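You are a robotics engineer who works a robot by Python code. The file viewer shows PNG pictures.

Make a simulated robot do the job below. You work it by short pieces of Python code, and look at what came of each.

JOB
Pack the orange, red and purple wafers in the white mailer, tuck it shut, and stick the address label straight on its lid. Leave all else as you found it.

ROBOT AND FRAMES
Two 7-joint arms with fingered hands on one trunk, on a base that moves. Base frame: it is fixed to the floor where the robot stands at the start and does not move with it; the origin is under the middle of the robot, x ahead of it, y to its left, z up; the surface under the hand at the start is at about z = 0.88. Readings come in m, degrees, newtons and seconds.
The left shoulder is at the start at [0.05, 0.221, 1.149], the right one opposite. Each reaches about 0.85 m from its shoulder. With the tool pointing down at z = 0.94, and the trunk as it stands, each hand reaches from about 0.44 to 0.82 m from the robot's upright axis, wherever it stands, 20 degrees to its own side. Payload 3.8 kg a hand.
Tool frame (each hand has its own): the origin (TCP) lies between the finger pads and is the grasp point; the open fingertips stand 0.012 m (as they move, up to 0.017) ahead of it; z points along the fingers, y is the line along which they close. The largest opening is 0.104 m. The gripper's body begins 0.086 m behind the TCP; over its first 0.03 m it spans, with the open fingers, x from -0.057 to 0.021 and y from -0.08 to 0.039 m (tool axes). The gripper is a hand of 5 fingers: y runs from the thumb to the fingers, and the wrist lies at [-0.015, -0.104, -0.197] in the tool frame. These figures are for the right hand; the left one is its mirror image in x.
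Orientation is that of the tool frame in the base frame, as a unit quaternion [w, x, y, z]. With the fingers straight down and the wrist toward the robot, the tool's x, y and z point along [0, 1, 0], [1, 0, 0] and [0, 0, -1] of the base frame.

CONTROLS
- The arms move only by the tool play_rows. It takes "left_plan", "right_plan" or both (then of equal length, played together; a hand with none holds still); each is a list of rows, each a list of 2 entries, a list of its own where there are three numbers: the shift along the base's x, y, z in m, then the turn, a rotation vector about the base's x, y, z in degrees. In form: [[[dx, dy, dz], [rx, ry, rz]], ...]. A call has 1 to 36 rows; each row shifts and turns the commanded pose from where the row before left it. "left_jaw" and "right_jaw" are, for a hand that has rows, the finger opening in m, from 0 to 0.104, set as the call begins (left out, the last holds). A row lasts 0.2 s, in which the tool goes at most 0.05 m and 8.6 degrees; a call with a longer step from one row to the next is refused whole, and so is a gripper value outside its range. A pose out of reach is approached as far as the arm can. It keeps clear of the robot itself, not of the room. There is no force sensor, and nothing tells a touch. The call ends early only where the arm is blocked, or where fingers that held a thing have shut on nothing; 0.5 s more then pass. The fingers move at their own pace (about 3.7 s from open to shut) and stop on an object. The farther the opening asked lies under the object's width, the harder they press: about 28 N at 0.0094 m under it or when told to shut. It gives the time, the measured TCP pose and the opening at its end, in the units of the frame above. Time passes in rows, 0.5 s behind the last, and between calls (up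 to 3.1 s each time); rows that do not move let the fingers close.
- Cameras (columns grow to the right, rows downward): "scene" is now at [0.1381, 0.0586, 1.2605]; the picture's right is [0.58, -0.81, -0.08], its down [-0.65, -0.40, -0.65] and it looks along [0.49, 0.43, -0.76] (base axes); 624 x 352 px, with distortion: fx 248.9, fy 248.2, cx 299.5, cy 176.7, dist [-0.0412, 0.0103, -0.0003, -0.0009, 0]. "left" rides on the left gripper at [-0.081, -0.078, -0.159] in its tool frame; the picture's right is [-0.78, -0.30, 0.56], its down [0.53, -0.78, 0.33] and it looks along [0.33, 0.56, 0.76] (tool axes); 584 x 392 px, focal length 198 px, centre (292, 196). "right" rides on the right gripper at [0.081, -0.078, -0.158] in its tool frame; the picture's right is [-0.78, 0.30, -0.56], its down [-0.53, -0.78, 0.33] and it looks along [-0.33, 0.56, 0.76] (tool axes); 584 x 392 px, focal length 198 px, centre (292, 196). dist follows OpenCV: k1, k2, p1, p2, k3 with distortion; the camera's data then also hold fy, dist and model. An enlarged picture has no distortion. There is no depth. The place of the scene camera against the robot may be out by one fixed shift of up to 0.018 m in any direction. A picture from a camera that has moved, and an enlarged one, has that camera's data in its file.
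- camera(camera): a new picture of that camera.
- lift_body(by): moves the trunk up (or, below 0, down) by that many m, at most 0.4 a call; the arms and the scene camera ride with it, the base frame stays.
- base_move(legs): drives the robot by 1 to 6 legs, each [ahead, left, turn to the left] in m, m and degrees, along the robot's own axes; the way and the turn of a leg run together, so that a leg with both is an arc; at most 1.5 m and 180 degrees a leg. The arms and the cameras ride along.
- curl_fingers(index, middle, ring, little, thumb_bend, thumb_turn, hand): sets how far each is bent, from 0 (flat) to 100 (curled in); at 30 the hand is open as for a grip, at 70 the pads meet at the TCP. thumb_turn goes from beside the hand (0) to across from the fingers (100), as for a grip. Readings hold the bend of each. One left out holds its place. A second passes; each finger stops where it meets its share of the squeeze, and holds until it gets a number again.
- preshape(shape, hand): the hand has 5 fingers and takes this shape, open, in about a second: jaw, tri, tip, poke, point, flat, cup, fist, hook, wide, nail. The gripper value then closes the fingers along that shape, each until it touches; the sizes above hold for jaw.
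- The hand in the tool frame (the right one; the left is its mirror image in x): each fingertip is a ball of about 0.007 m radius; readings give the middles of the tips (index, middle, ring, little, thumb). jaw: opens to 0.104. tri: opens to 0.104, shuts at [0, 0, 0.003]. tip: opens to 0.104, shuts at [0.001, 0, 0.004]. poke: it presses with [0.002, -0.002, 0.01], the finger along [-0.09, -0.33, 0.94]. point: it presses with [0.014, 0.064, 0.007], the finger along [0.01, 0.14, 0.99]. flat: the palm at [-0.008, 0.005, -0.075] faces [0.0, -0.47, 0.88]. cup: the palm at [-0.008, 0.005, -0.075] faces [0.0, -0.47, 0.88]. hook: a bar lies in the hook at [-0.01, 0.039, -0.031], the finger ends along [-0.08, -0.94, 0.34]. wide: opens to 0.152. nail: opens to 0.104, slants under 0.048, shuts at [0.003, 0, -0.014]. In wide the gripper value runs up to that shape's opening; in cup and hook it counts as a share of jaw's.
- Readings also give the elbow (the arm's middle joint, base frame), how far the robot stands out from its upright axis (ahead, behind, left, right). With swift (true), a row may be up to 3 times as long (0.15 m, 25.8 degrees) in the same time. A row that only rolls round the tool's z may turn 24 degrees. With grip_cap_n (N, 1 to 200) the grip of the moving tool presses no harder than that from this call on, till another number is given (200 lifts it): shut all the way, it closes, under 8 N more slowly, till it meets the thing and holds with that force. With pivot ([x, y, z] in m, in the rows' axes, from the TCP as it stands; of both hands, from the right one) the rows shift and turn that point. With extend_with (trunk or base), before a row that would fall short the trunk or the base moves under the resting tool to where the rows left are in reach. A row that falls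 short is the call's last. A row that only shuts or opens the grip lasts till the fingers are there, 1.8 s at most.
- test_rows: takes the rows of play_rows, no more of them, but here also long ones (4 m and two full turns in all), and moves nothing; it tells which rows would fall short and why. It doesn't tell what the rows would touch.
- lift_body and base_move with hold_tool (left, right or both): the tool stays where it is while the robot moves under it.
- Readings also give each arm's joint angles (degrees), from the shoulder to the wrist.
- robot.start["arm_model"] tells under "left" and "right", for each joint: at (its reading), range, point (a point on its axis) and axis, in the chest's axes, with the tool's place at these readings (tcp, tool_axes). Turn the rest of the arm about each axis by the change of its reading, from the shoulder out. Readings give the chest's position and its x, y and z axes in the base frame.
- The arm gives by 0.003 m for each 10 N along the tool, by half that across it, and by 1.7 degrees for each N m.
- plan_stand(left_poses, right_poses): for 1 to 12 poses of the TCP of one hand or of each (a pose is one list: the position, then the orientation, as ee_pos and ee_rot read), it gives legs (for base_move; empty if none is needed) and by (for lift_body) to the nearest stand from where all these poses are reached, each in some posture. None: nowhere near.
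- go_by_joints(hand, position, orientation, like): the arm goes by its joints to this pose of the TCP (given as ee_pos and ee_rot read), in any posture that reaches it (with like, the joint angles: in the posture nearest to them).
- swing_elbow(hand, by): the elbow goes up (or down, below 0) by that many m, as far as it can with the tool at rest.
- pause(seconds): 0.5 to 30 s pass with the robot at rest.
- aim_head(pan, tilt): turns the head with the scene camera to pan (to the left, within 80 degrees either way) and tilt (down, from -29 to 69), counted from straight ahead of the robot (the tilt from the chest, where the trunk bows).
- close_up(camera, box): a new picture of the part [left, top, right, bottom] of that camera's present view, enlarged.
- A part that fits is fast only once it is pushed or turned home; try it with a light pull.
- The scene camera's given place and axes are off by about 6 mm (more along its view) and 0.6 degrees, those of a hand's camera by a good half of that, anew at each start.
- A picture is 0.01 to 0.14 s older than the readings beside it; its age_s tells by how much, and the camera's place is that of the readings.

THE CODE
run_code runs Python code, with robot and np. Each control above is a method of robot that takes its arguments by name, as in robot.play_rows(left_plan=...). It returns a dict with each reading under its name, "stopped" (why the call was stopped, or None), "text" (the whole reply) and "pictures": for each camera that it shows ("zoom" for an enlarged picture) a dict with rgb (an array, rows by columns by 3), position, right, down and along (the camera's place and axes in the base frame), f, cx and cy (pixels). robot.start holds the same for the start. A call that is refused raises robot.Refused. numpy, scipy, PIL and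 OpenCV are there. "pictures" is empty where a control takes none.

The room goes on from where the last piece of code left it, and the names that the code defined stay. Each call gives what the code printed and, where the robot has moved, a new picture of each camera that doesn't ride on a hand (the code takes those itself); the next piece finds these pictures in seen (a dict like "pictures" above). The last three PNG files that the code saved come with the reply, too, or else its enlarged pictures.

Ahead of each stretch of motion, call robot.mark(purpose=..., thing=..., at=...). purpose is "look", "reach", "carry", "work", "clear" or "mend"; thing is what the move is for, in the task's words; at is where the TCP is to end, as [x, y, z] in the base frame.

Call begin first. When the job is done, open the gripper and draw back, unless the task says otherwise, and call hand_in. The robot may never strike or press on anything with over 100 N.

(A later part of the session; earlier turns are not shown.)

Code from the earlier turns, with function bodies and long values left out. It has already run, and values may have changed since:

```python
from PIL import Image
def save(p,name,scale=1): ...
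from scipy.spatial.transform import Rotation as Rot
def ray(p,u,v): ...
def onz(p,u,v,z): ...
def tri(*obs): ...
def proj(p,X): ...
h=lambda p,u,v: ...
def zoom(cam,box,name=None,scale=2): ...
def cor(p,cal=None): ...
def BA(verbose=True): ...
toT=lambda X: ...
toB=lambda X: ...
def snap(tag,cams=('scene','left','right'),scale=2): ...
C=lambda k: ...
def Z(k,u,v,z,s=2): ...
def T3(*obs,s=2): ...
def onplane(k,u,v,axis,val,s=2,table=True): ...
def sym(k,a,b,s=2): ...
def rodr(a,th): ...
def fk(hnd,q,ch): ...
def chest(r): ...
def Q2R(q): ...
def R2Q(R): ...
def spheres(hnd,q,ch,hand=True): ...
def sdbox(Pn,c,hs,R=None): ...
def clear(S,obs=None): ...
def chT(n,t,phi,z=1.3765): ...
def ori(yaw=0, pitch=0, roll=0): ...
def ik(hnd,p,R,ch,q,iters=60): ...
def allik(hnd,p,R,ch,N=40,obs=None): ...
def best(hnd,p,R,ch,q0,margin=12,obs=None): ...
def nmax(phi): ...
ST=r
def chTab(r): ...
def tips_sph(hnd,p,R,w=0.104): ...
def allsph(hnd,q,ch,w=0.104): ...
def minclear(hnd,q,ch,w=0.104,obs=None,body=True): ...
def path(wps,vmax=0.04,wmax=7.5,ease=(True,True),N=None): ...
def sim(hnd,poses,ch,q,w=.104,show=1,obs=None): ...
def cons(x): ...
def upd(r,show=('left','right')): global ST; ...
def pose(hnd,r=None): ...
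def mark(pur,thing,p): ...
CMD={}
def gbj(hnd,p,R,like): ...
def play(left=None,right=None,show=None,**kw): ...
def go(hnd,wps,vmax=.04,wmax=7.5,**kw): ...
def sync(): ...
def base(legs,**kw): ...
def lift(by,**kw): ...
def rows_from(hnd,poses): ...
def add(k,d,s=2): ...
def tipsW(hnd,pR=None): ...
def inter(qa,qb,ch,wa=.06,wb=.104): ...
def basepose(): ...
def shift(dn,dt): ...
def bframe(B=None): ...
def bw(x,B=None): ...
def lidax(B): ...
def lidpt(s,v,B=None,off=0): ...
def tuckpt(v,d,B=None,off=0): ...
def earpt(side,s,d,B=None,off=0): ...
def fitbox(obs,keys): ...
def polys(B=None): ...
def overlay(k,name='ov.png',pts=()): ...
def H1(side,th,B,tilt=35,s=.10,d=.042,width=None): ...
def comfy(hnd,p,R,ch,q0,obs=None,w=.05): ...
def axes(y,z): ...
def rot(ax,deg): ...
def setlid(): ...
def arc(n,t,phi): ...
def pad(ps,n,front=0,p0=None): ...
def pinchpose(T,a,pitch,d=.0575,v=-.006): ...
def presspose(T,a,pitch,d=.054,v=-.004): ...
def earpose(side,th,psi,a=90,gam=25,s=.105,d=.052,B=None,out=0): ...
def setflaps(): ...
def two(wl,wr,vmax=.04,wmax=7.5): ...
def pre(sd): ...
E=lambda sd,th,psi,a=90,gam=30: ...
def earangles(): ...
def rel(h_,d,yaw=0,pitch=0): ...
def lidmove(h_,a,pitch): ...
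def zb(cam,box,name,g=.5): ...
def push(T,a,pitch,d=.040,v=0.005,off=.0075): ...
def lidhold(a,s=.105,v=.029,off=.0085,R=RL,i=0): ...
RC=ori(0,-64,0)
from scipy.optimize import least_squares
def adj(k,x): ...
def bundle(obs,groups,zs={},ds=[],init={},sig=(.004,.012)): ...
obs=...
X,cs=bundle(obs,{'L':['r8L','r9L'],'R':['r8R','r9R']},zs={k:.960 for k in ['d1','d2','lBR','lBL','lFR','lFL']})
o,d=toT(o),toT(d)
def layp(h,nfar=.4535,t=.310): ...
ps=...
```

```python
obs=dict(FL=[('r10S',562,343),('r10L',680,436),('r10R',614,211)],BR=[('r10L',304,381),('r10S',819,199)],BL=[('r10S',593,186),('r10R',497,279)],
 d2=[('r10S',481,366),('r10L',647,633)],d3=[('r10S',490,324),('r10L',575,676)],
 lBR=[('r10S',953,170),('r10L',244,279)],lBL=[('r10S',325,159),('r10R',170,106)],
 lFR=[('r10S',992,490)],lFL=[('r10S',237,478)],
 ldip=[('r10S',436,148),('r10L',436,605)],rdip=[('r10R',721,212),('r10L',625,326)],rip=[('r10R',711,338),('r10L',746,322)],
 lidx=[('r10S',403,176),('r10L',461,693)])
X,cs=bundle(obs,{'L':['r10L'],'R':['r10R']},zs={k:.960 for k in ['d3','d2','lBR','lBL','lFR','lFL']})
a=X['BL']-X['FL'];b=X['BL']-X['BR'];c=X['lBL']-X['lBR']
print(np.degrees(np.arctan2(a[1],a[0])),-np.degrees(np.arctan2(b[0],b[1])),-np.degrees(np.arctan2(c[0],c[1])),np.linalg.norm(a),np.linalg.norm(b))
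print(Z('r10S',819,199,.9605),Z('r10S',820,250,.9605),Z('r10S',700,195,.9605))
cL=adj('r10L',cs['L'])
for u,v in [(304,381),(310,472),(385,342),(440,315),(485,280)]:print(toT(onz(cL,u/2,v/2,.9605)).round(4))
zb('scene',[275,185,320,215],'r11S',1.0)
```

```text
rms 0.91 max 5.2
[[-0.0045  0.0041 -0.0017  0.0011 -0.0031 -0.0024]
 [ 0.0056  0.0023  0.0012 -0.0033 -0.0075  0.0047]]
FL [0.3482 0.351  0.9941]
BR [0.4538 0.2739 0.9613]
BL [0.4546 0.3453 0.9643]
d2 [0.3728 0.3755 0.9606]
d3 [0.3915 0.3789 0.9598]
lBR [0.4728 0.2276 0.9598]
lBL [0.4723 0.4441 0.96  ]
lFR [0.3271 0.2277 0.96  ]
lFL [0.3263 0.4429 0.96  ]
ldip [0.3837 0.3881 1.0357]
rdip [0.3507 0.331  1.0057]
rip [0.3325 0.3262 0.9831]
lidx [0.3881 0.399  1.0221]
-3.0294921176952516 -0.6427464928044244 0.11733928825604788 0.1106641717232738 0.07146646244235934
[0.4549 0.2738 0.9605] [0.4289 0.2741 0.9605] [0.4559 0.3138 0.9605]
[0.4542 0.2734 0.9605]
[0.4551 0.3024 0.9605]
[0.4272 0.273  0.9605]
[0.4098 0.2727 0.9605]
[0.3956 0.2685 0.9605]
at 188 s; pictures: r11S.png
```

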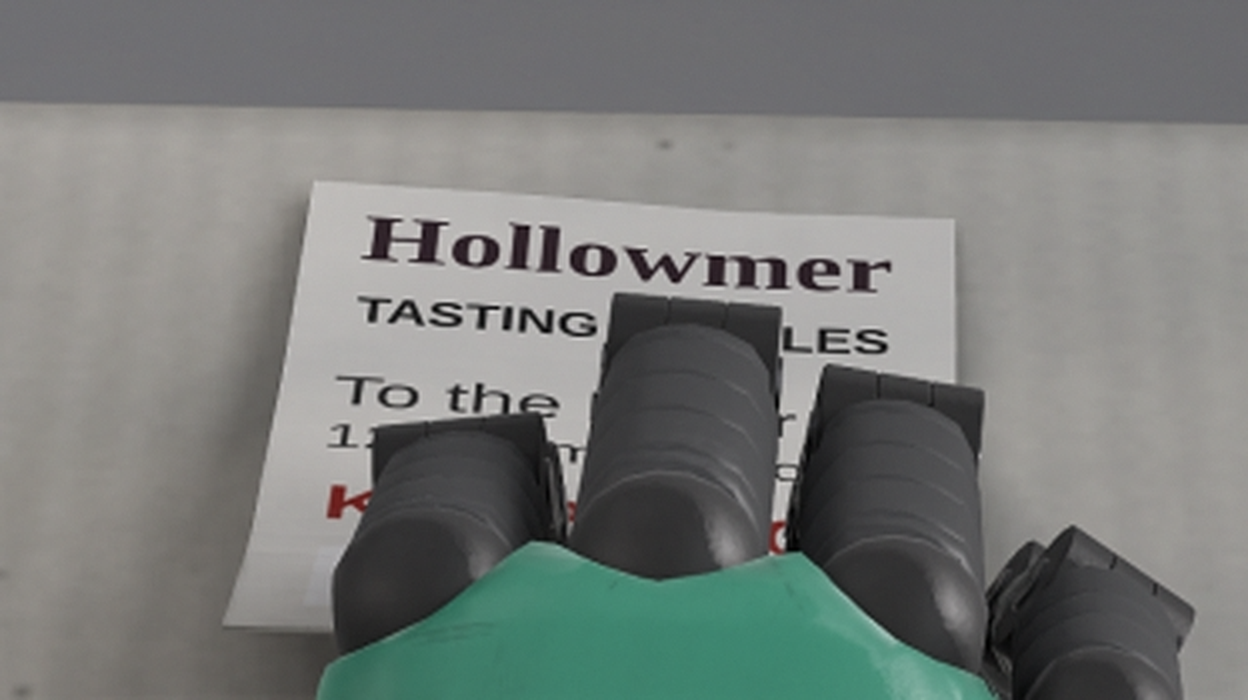

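```python
def enh(cam,box,name,lo,hi,n=4):
    ims=[zoom(cam,box,name)['rgb'].astype(float) for i in range(n)]
    g=np.mean(ims,0).mean(2);print(name,np.percentile(g,[5,25,50,75,95]).round())
    im=Image.fromarray(np.uint8(np.clip((g-lo)/(hi-lo),0,1)*255));im.resize((im.width*2,im.height*2),Image.LANCZOS).save(name+'.png')
enh('left',[268,138,342,202],'r12L',130,200)
enh('right',[235,198,315,265],'r12R',30,100)
ch=chTab(ST);qR=np.array(ST['right_joint angles']);qL=np.array(ST['left_joint angles'])
for yaw in (-85,-80,-75,-70,-65):
    R=ori(yaw,-1,-2);p=np.array([.437,.312,.969])
    ps=path([CMD['left'],(p+[0,0,.03],R),(p,R)])
    Q=sim('left',ps,ch,qL,.026,0);q=Q[-1]
    print(yaw,q.round(),round(np.linalg.norm(fk('left',q,ch)[0]-p),4),min(inter(q,qR,ch,.026,0.0) for q in Q),tipsW('left',(p,R)).round(3).tolist())
```

```text
r12L [ 31.  66. 102. 150. 179.]
r12R [ 19.  44.  66. 108. 171.]
-85 [ 80.   5. -77.  29. 110. -70. -70.] 0.027 0.033 [[0.433, 0.291, 0.965], [0.45, 0.293, 0.966], [0.466, 0.294, 0.968], [0.481, 0.294, 0.979], [0.435, 0.332, 0.966]]
-80 [ 83.  -8. -68.   4. 104. -72. -77.] 0.013 0.048 [[0.435, 0.291, 0.965], [0.451, 0.294, 0.966], [0.467, 0.296, 0.968], [0.482, 0.298, 0.979], [0.434, 0.332, 0.966]]
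-75 [ 81.  -4. -67.  11. 101. -68. -69.] 0.0011 0.052 [[0.437, 0.291, 0.965], [0.453, 0.296, 0.966], [0.469, 0.299, 0.968], [0.483, 0.302, 0.979], [0.432, 0.331, 0.966]]
-70 [ 78.   4. -69.  28.  98. -64. -56.] 0.0 0.052 [[0.439, 0.291, 0.965], [0.454, 0.297, 0.966], [0.47, 0.302, 0.968], [0.484, 0.306, 0.979], [0.43, 0.331, 0.966]]
-65 [ 77.   8. -71.  37.  95. -60. -46.] 0.0 0.051 [[0.441, 0.291, 0.965], [0.456, 0.299, 0.966], [0.47, 0.305, 0.968], [0.485, 0.31, 0.979], [0.429, 0.33, 0.966]]
at 188 s; pictures: r12L.png, r12R.png
```

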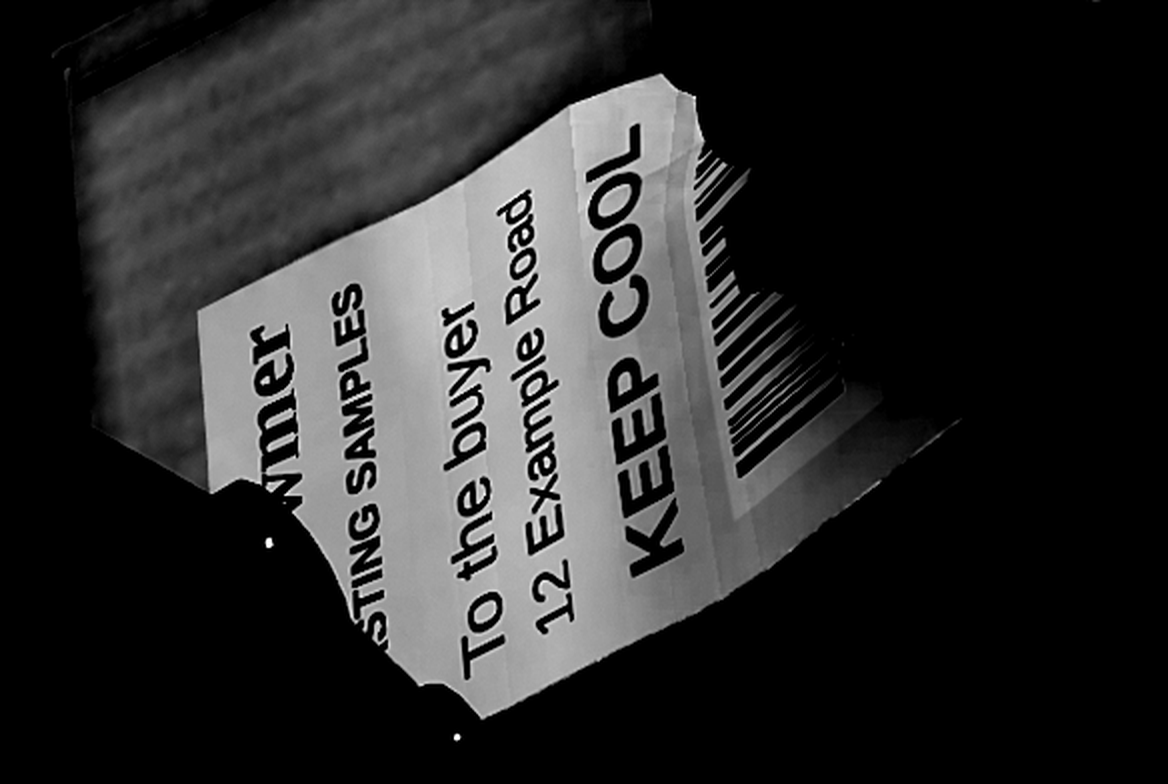

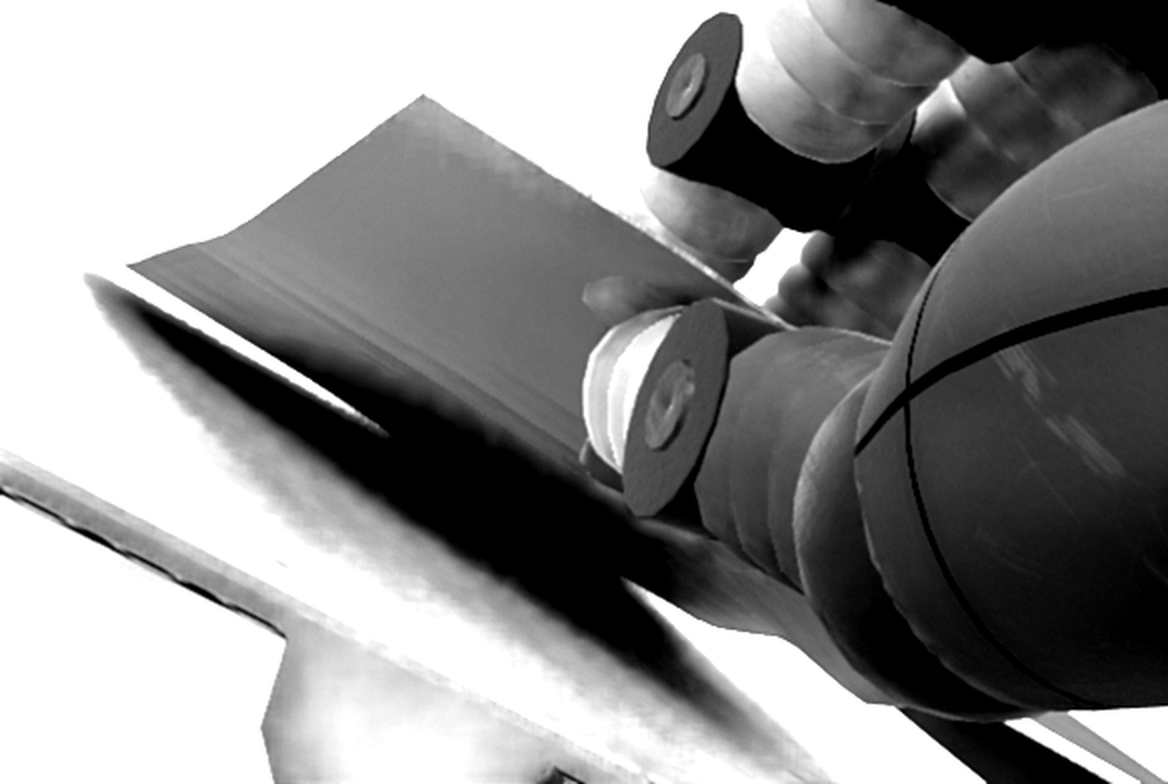

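```python
RP=ori(-70,-1.7,-2.5);pP=np.array([.434,.308,.9685])
ps=path([CMD['left'],(np.array([.428,.335,1.003]),RP),(pP+[0,0,.014],RP)],vmax=.025)+[(pP+[0,0,dz],RP) for dz in (.008,.003,0)]
Q=sim('left',ps,ch,qL,.026,2);print([inter(q,qR,ch,.026,0.0) for q in Q]);print(tipsW('left',ps[-1]).round(4))
tr=robot.test_rows(left_plan=rows_from('left',ps));print(tr['text'][:100])
if tr['text'].startswith('every row') and min(inter(q,qR,ch,.026,0.0) for q in Q)>.015:
    mark('work','address label',pP)
    r=play(left=ps)
    print(tipsW('left').round(4))
    zb('right',[195,160,345,300],'r13R',.6)
    zb('scene',[228,165,348,255],'r13S',1.0)
    zb('left',[235,130,395,290],'r13L',.9)
```

```text
0 [0.393 0.405 1.025] [ 79.  27. -70.  59.  98. -73. -48.] 0.0 (0.05, 'lid', 32) [0.09 0.63 1.2 ]
2 [0.415 0.368 1.017] [ 79.  20. -69.  51.  98. -69. -48.] 0.0 (0.043, 'lid', 32) [0.1 0.6 1.2]
4 [0.43  0.327 0.998] [ 79.  11. -69.  40.  98. -66. -51.] 0.0 (0.025, 'lid', 35) [0.11 0.55 1.2 ]
6 [0.434 0.308 0.983] [ 79.   6. -69.  32.  98. -64. -53.] 0.0 (0.009, 'lid', 35) [0.11 0.53 1.2 ]
8 [0.434 0.308 0.972] [ 78.   5. -69.  31.  98. -64. -55.] 0.0 (-0.002, 'lid', 35) [0.11 0.52 1.19]
9 [0.434 0.308 0.968] [ 78.   5. -69.  30.  98. -64. -55.] 0.0 (-0.005, 'lid', 35) [0.11 0.52 1.19]
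[0.063, 0.059, 0.054, 0.053, 0.056, 0.054, 0.054, 0.052, 0.051, 0.05]
[[0.4358 0.287  0.9652]
 [0.4513 0.293  0.9655]
 [0.4667 0.2976 0.9679]
 [0.4812 0.3019 0.9788]
 [0.4271 0.3268 0.9651]]
every row is in reach
left fingertips at the last pose, as now bent (base frame): [[0.36, 0.376, 0.9
t 190.1 base [-0.202   0.3024] 0.3 chest [-0.2194  0.3009  1.2606]
left [0.4329 0.3078 0.9702] ypr [-69.9  -1.6  -2.5] w 0.0267 q [77.1, 4.5, -66.9, 29.9, 96.2, -64.1, -55.0] elb [0.107 0.517 1.191] (-0.003, 'lid', 35)
[[0.4348 0.2869 0.9669]
 [0.4503 0.2929 0.9672]
 [0.4657 0.2975 0.9696]
 [0.4802 0.3018 0.9805]
 [0.426  0.3266 0.9668]]
at 190 s; pictures: scene, r13R.png, r13S.png, r13L.png
```

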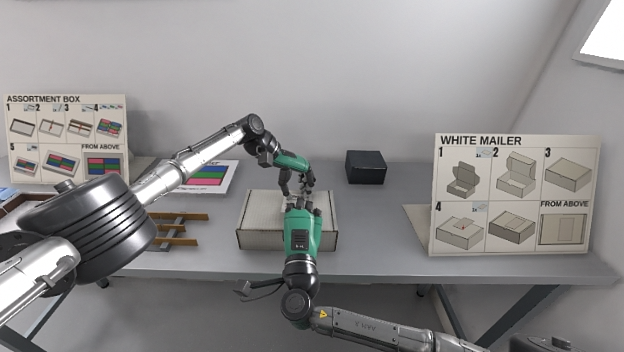

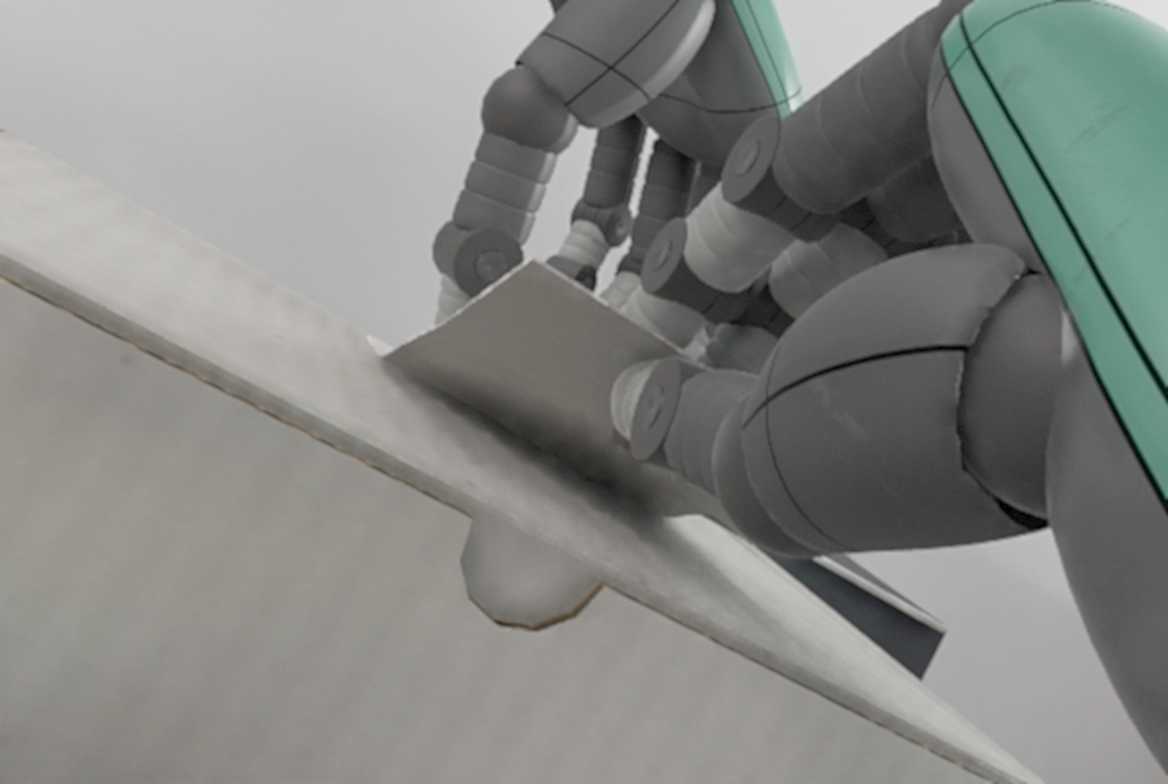

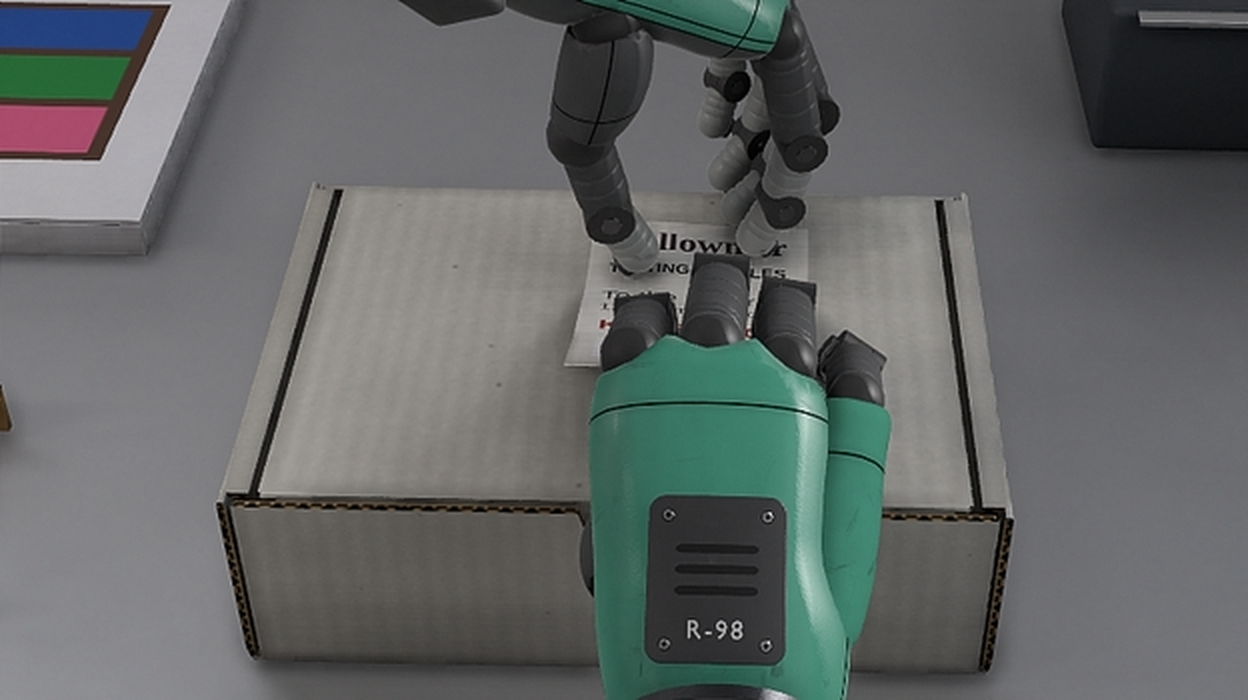

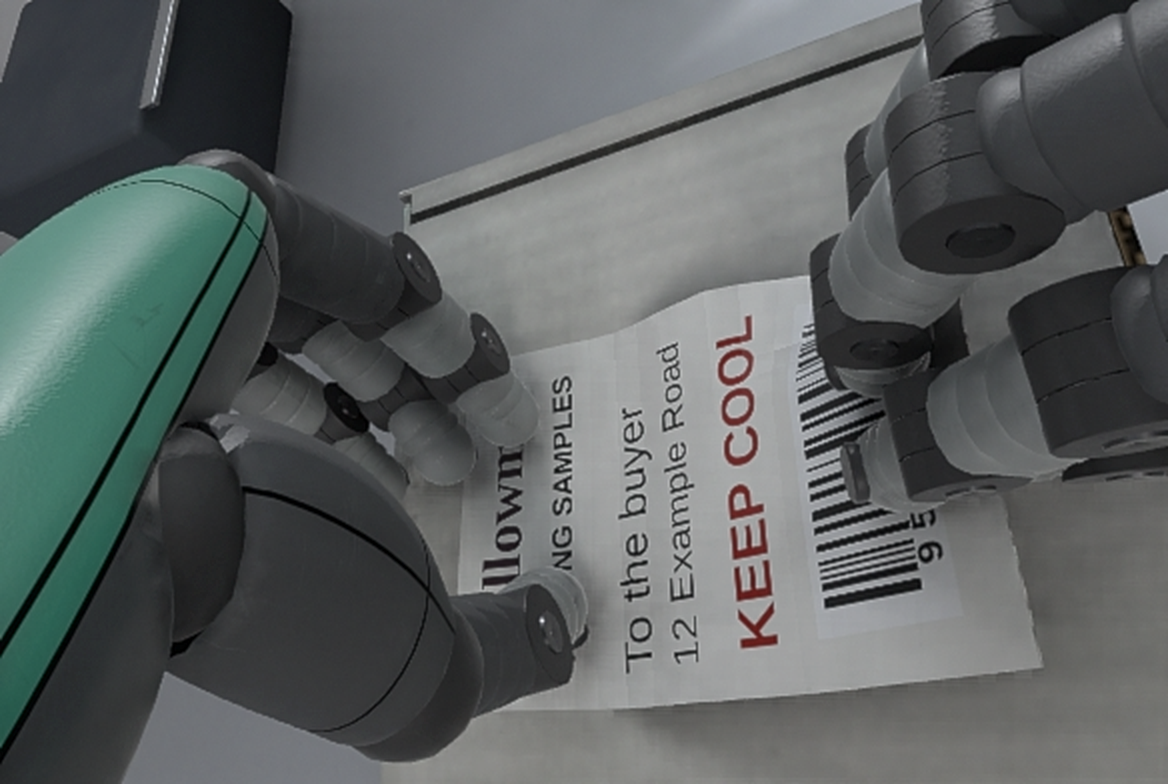

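```python
p0=CMD['right'][0].copy()
ps=[(p0,RC)]*3+path([(p0,RC),(p0+[-.035,0,.002],RC),(p0+[-.085,-.035,.012],RC)],vmax=.014)
sim('right',ps,chTab(ST),np.array(ST['right_joint angles']),0.016,3)
mark('clear','address label',ps[-1][0])
r=play(right=ps,right_jaw=.016)
zb('right',[175,160,345,310],'r14R',.6)
zb('scene',[228,165,348,255],'r14S',1.0)
zb('left',[235,130,395,290],'r14L',.9)
```

```text
0 [0.352 0.31  0.985] [ 42.  22. -80.  93. -61. -73. 102.] 0.0 (-0.0, 'lid', 35) [ 0.01 -0.    1.04]
3 [0.346 0.31  0.985] [ 41.  23. -81.  95. -61. -74. 102.] 0.0 (-0.0, 'lid', 35) [ 0.   -0.    1.04]
6 [0.308 0.309 0.988] [ 39.  25. -82. 102. -63. -78.  99.] 0.0 (0.011, 'box', 35) [-0.01 -0.02  1.04]
9 [0.276 0.286 0.994] [ 36.  31. -83. 110. -65. -80.  97.] 0.0 (0.043, 'box', 35) [-0.03 -0.04  1.04]
11 [0.267 0.275 0.997] [ 36.  34. -84. 113. -65. -81.  97.] 0.0 (0.052, 'box', 35) [-0.03 -0.06  1.04]
t 194.2 base [-0.202   0.3024] 0.3 chest [-0.2196  0.3005  1.2606]
right [0.2656 0.2753 0.9965] ypr [ -0.6 -64.3   0.7] w 0.0157 q [36.3, 33.5, -84.7, 112.8, -65.4, -82.0, 98.0] elb [-0.029 -0.056  1.044] (0.054, 'box', 35)
at 194 s; pictures: scene, r14R.png, r14S.png, r14L.png
```

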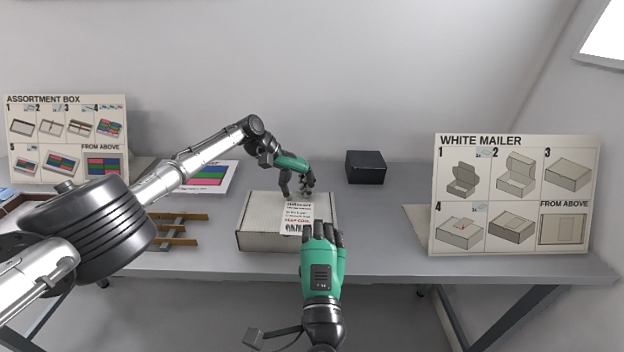

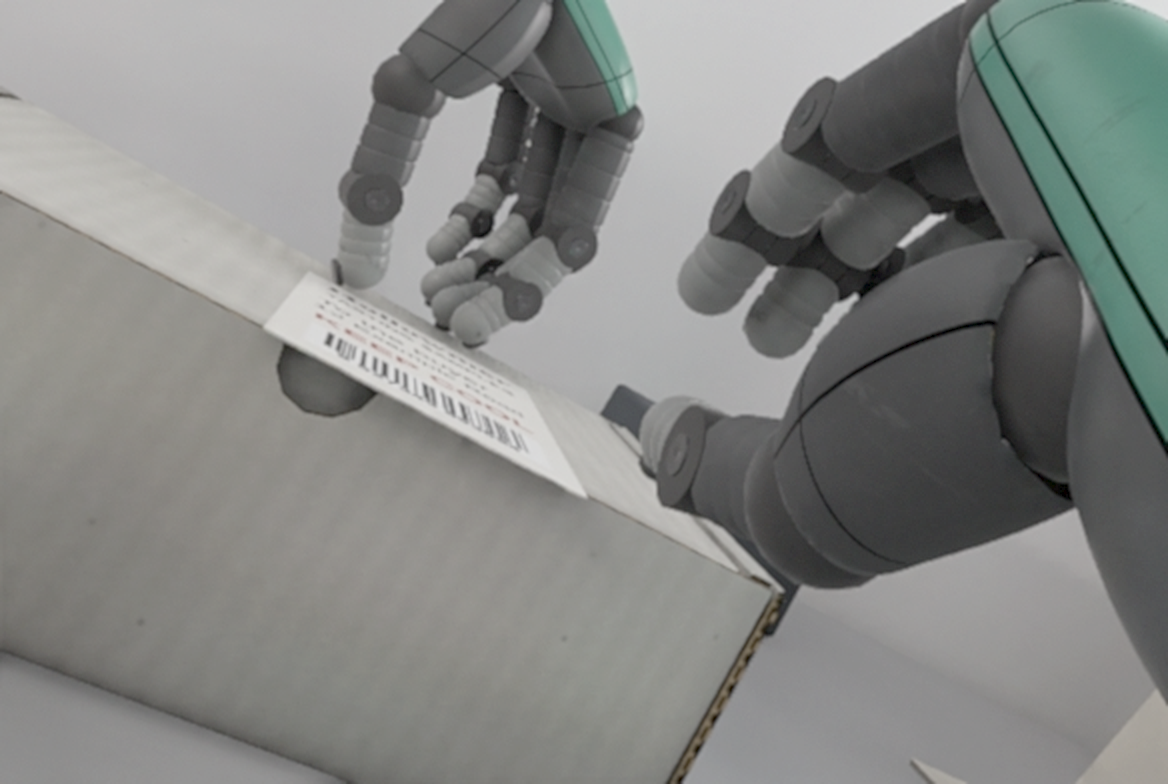

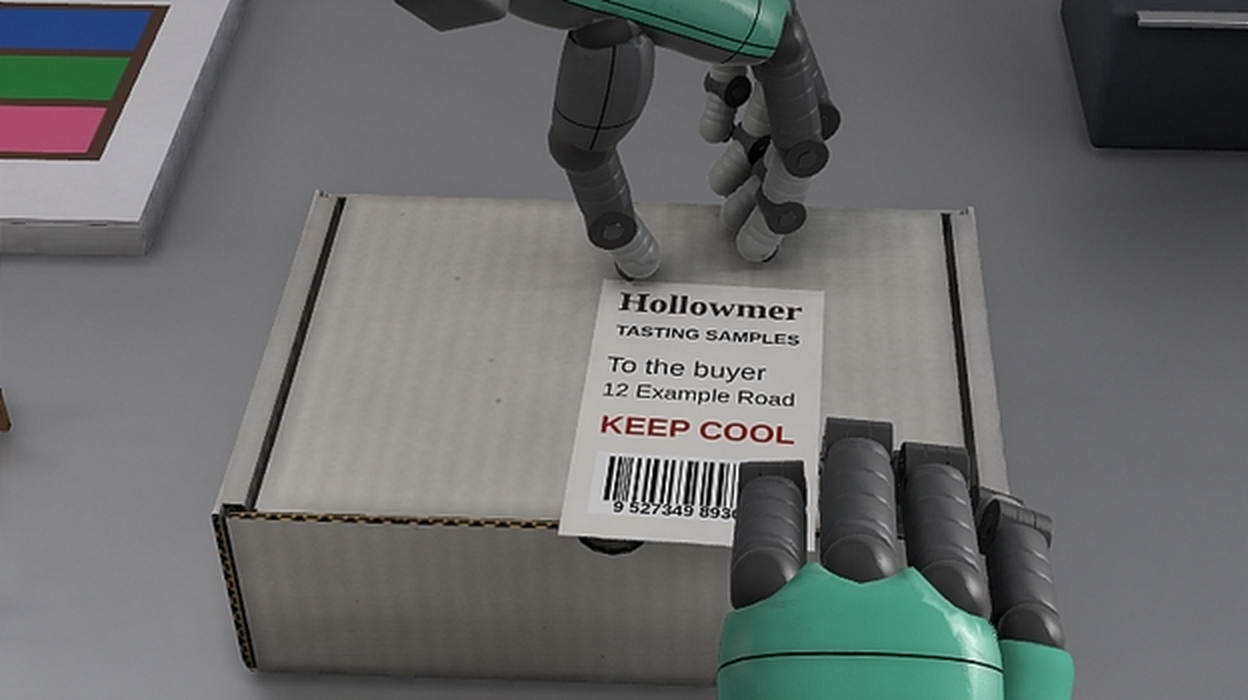

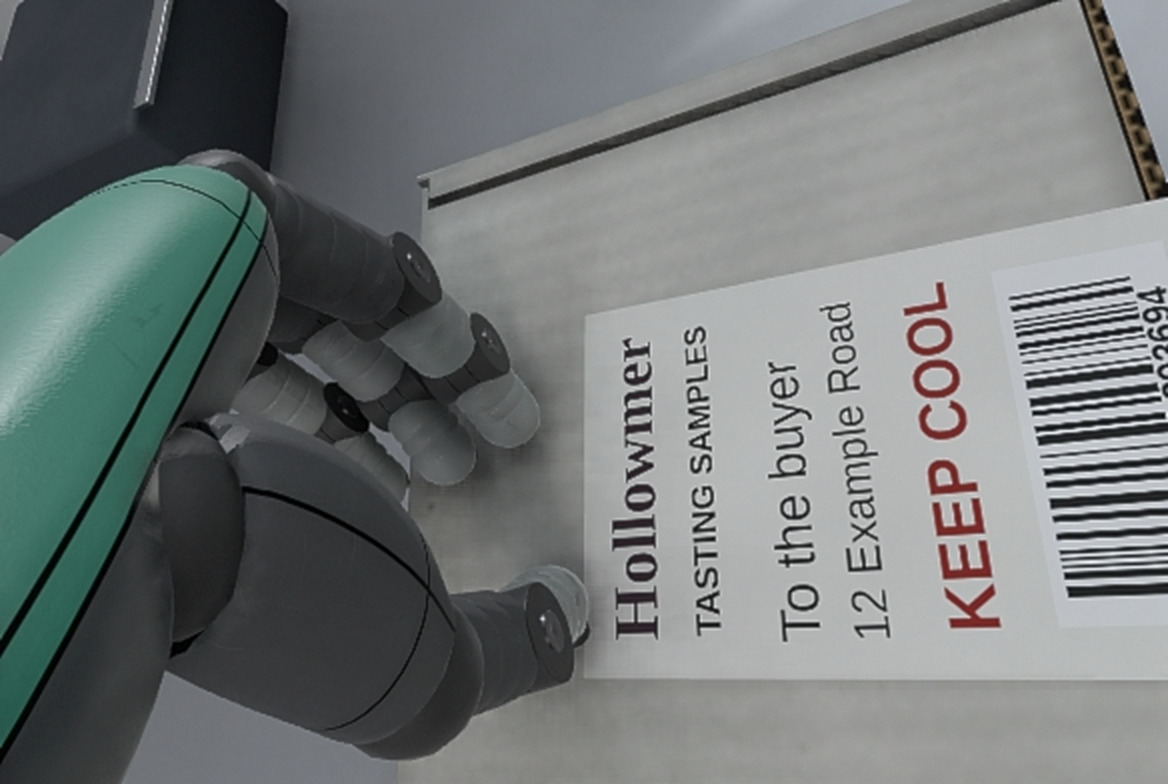

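```python
print(pose('left')[0],CMD['left'][0])
for n,(u,v) in dict(BL=(604,280),BR=(824,292),FL=(558,534),FR=(815,550),lBL=(347,198),lBR=(942,213),oFL=(213,514),oBL=(319,191),oBR=(973,208)).items():print(n,Z('r14S',u,v,.9605).round(4))
zb('right',[190,200,290,270],'r15R',.7)
zb('left',[340,130,460,290],'r15L',.9)
zb('scene',[262,212,322,252],'r15S',1.0)
```

```text
[0.432  0.307  0.9681] [0.434  0.308  0.9685]
BL [0.4248 0.3445 0.9605]
BR [0.4206 0.2691 0.9605]
FL [0.311  0.351  0.9605]
FR [0.3067 0.2752 0.9605]
lBL [0.4671 0.4403 0.9605]
lBR [0.4645 0.2252 0.9605]
oFL [0.3162 0.4544 0.9605]
oBL [0.4709 0.4511 0.9605]
oBR [0.4677 0.2138 0.9605]
at 194 s; pictures: r15R.png, r15L.png, r15S.png
```

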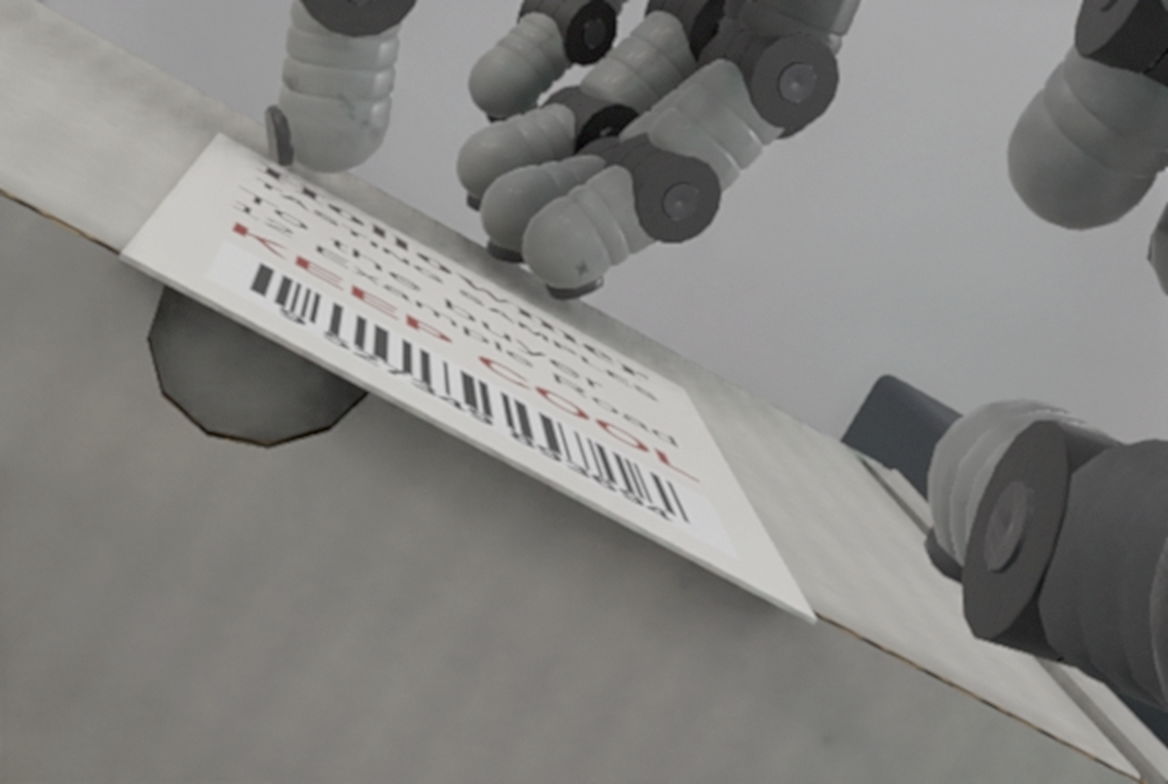

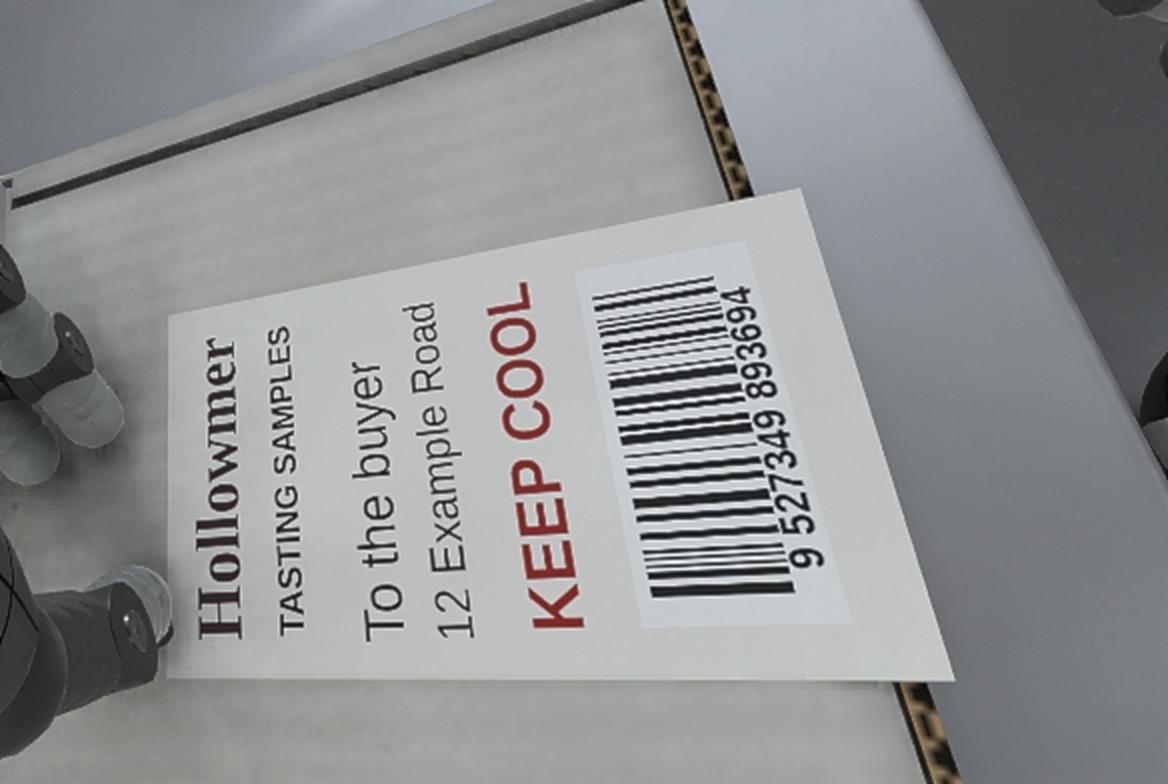

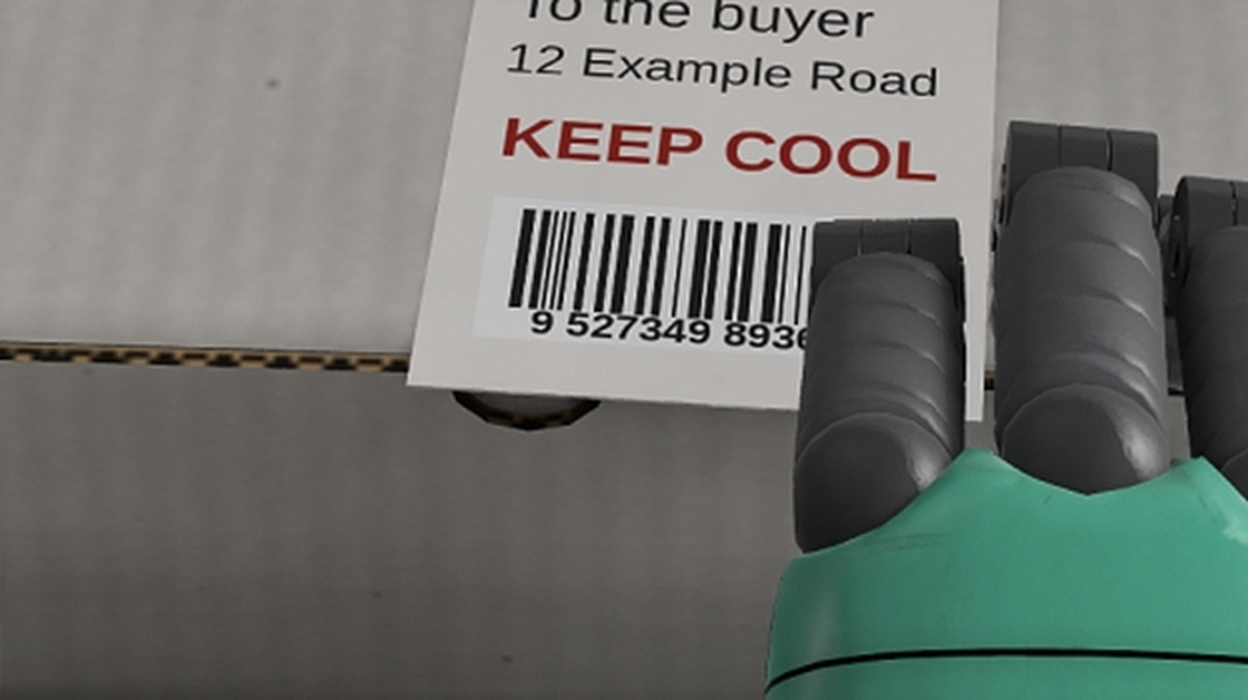

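```python
OFFR=np.array([.001,.007,.003]);TH=np.array([0,-.015,.0027])
def thp(n,t,z,R=RC):return np.array([n,t,z])-OFFR-R@TH,R
ps=path([CMD['right'],thp(.288,.311,.951),thp(.302,.313,.949)],vmax=.016)
sim('right',ps,chTab(ST),np.array(ST['right_joint angles']),0.016,3)
mark('mend','address label',ps[-1][0])
r=play(right=ps)
zb('right',[185,170,345,320],'r16R',.6)
zb('scene',[228,175,348,260],'r16S',1.0)
zb('left',[335,110,495,290],'r16L',.8)
```

```text
0 [0.268 0.28  0.992] [ 36.  32. -85. 111. -65. -82.  98.] 0.0 (0.05, 'box', 35) [-0.03 -0.05  1.04]
3 [0.289 0.303 0.963] [ 37.  26. -85. 101. -66. -80. 102.] 0.0 (0.017, 'box', 32) [-0.02 -0.02  1.03]
5 [0.305 0.306 0.961] [ 38.  25. -84.  98. -65. -78. 103.] 0.0 (0.004, 'box', 32) [-0.01 -0.01  1.03]
t 195.9 base [-0.202   0.3023] 0.3 chest [-0.2196  0.3005  1.2606]
right [0.3033 0.3065 0.9596] ypr [ -0.5 -64.2   0.6] w 0.0157 q [36.9, 24.4, -83.8, 97.6, -66.3, -78.3, 103.1] elb [-0.017 -0.015  1.03 ] (0.005, 'box', 32)
at 196 s; pictures: scene, r16R.png, r16S.png, r16L.png
```

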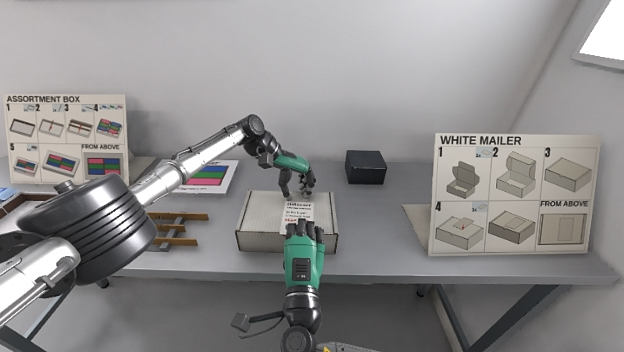

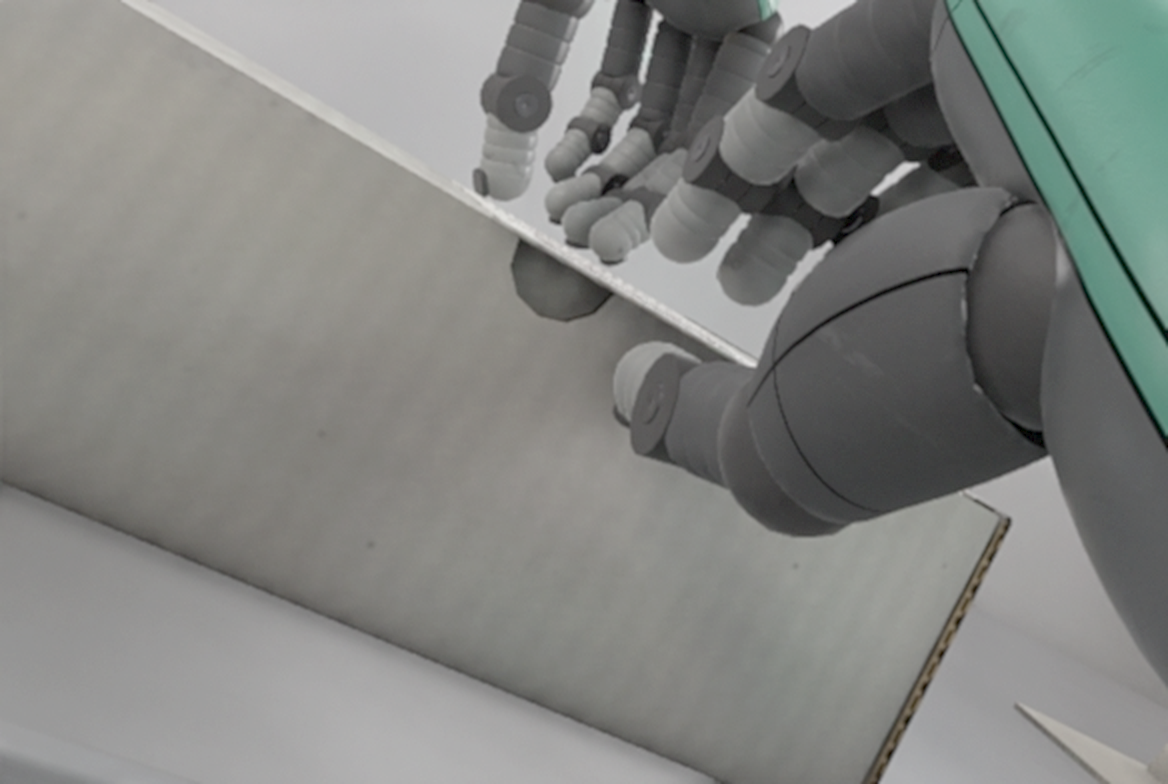

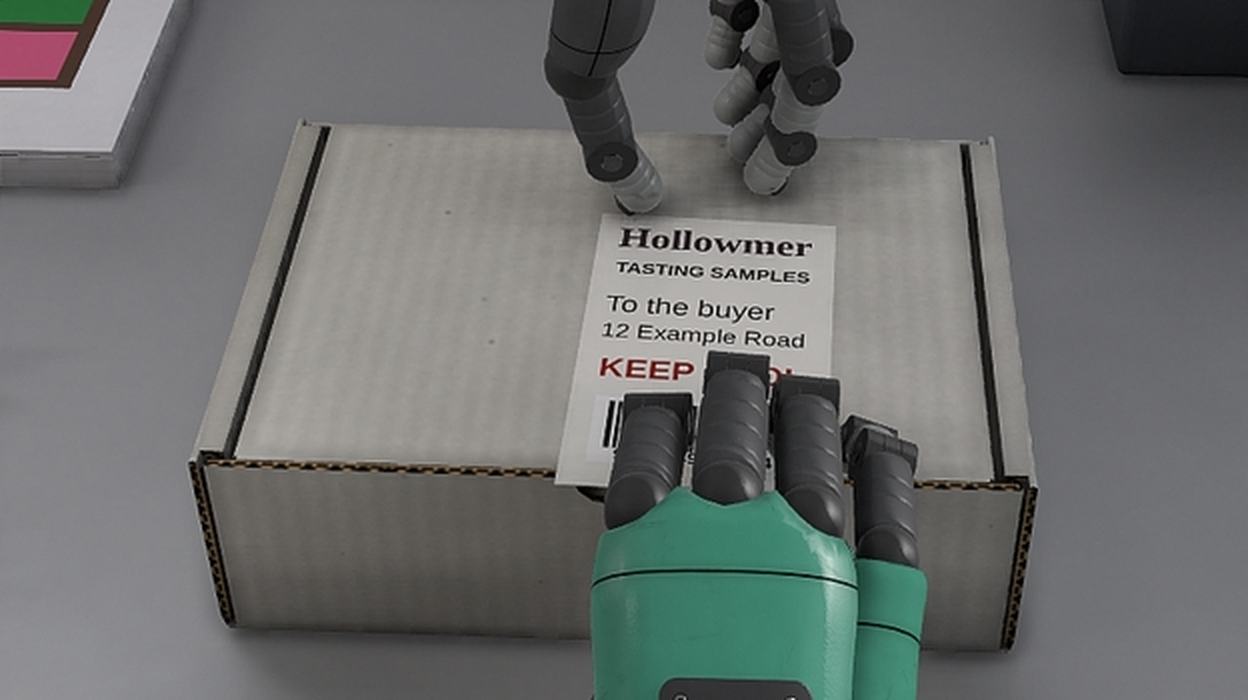

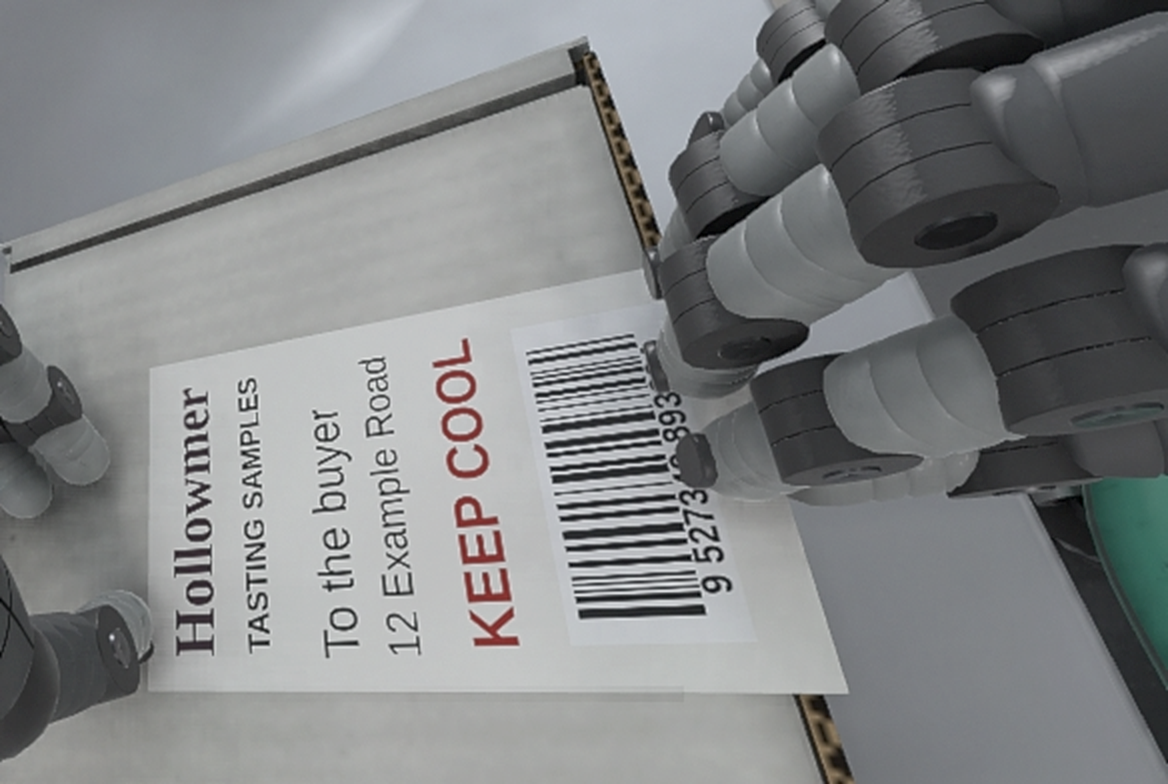

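```python
zb('right',[230,190,290,235],'r17R',.9)
zb('right',[245,205,315,265],'r17R2',.7)
zb('left',[430,195,510,255],'r17L',.8)
```

```text
at 196 s; pictures: r17R.png, r17R2.png, r17L.png
```

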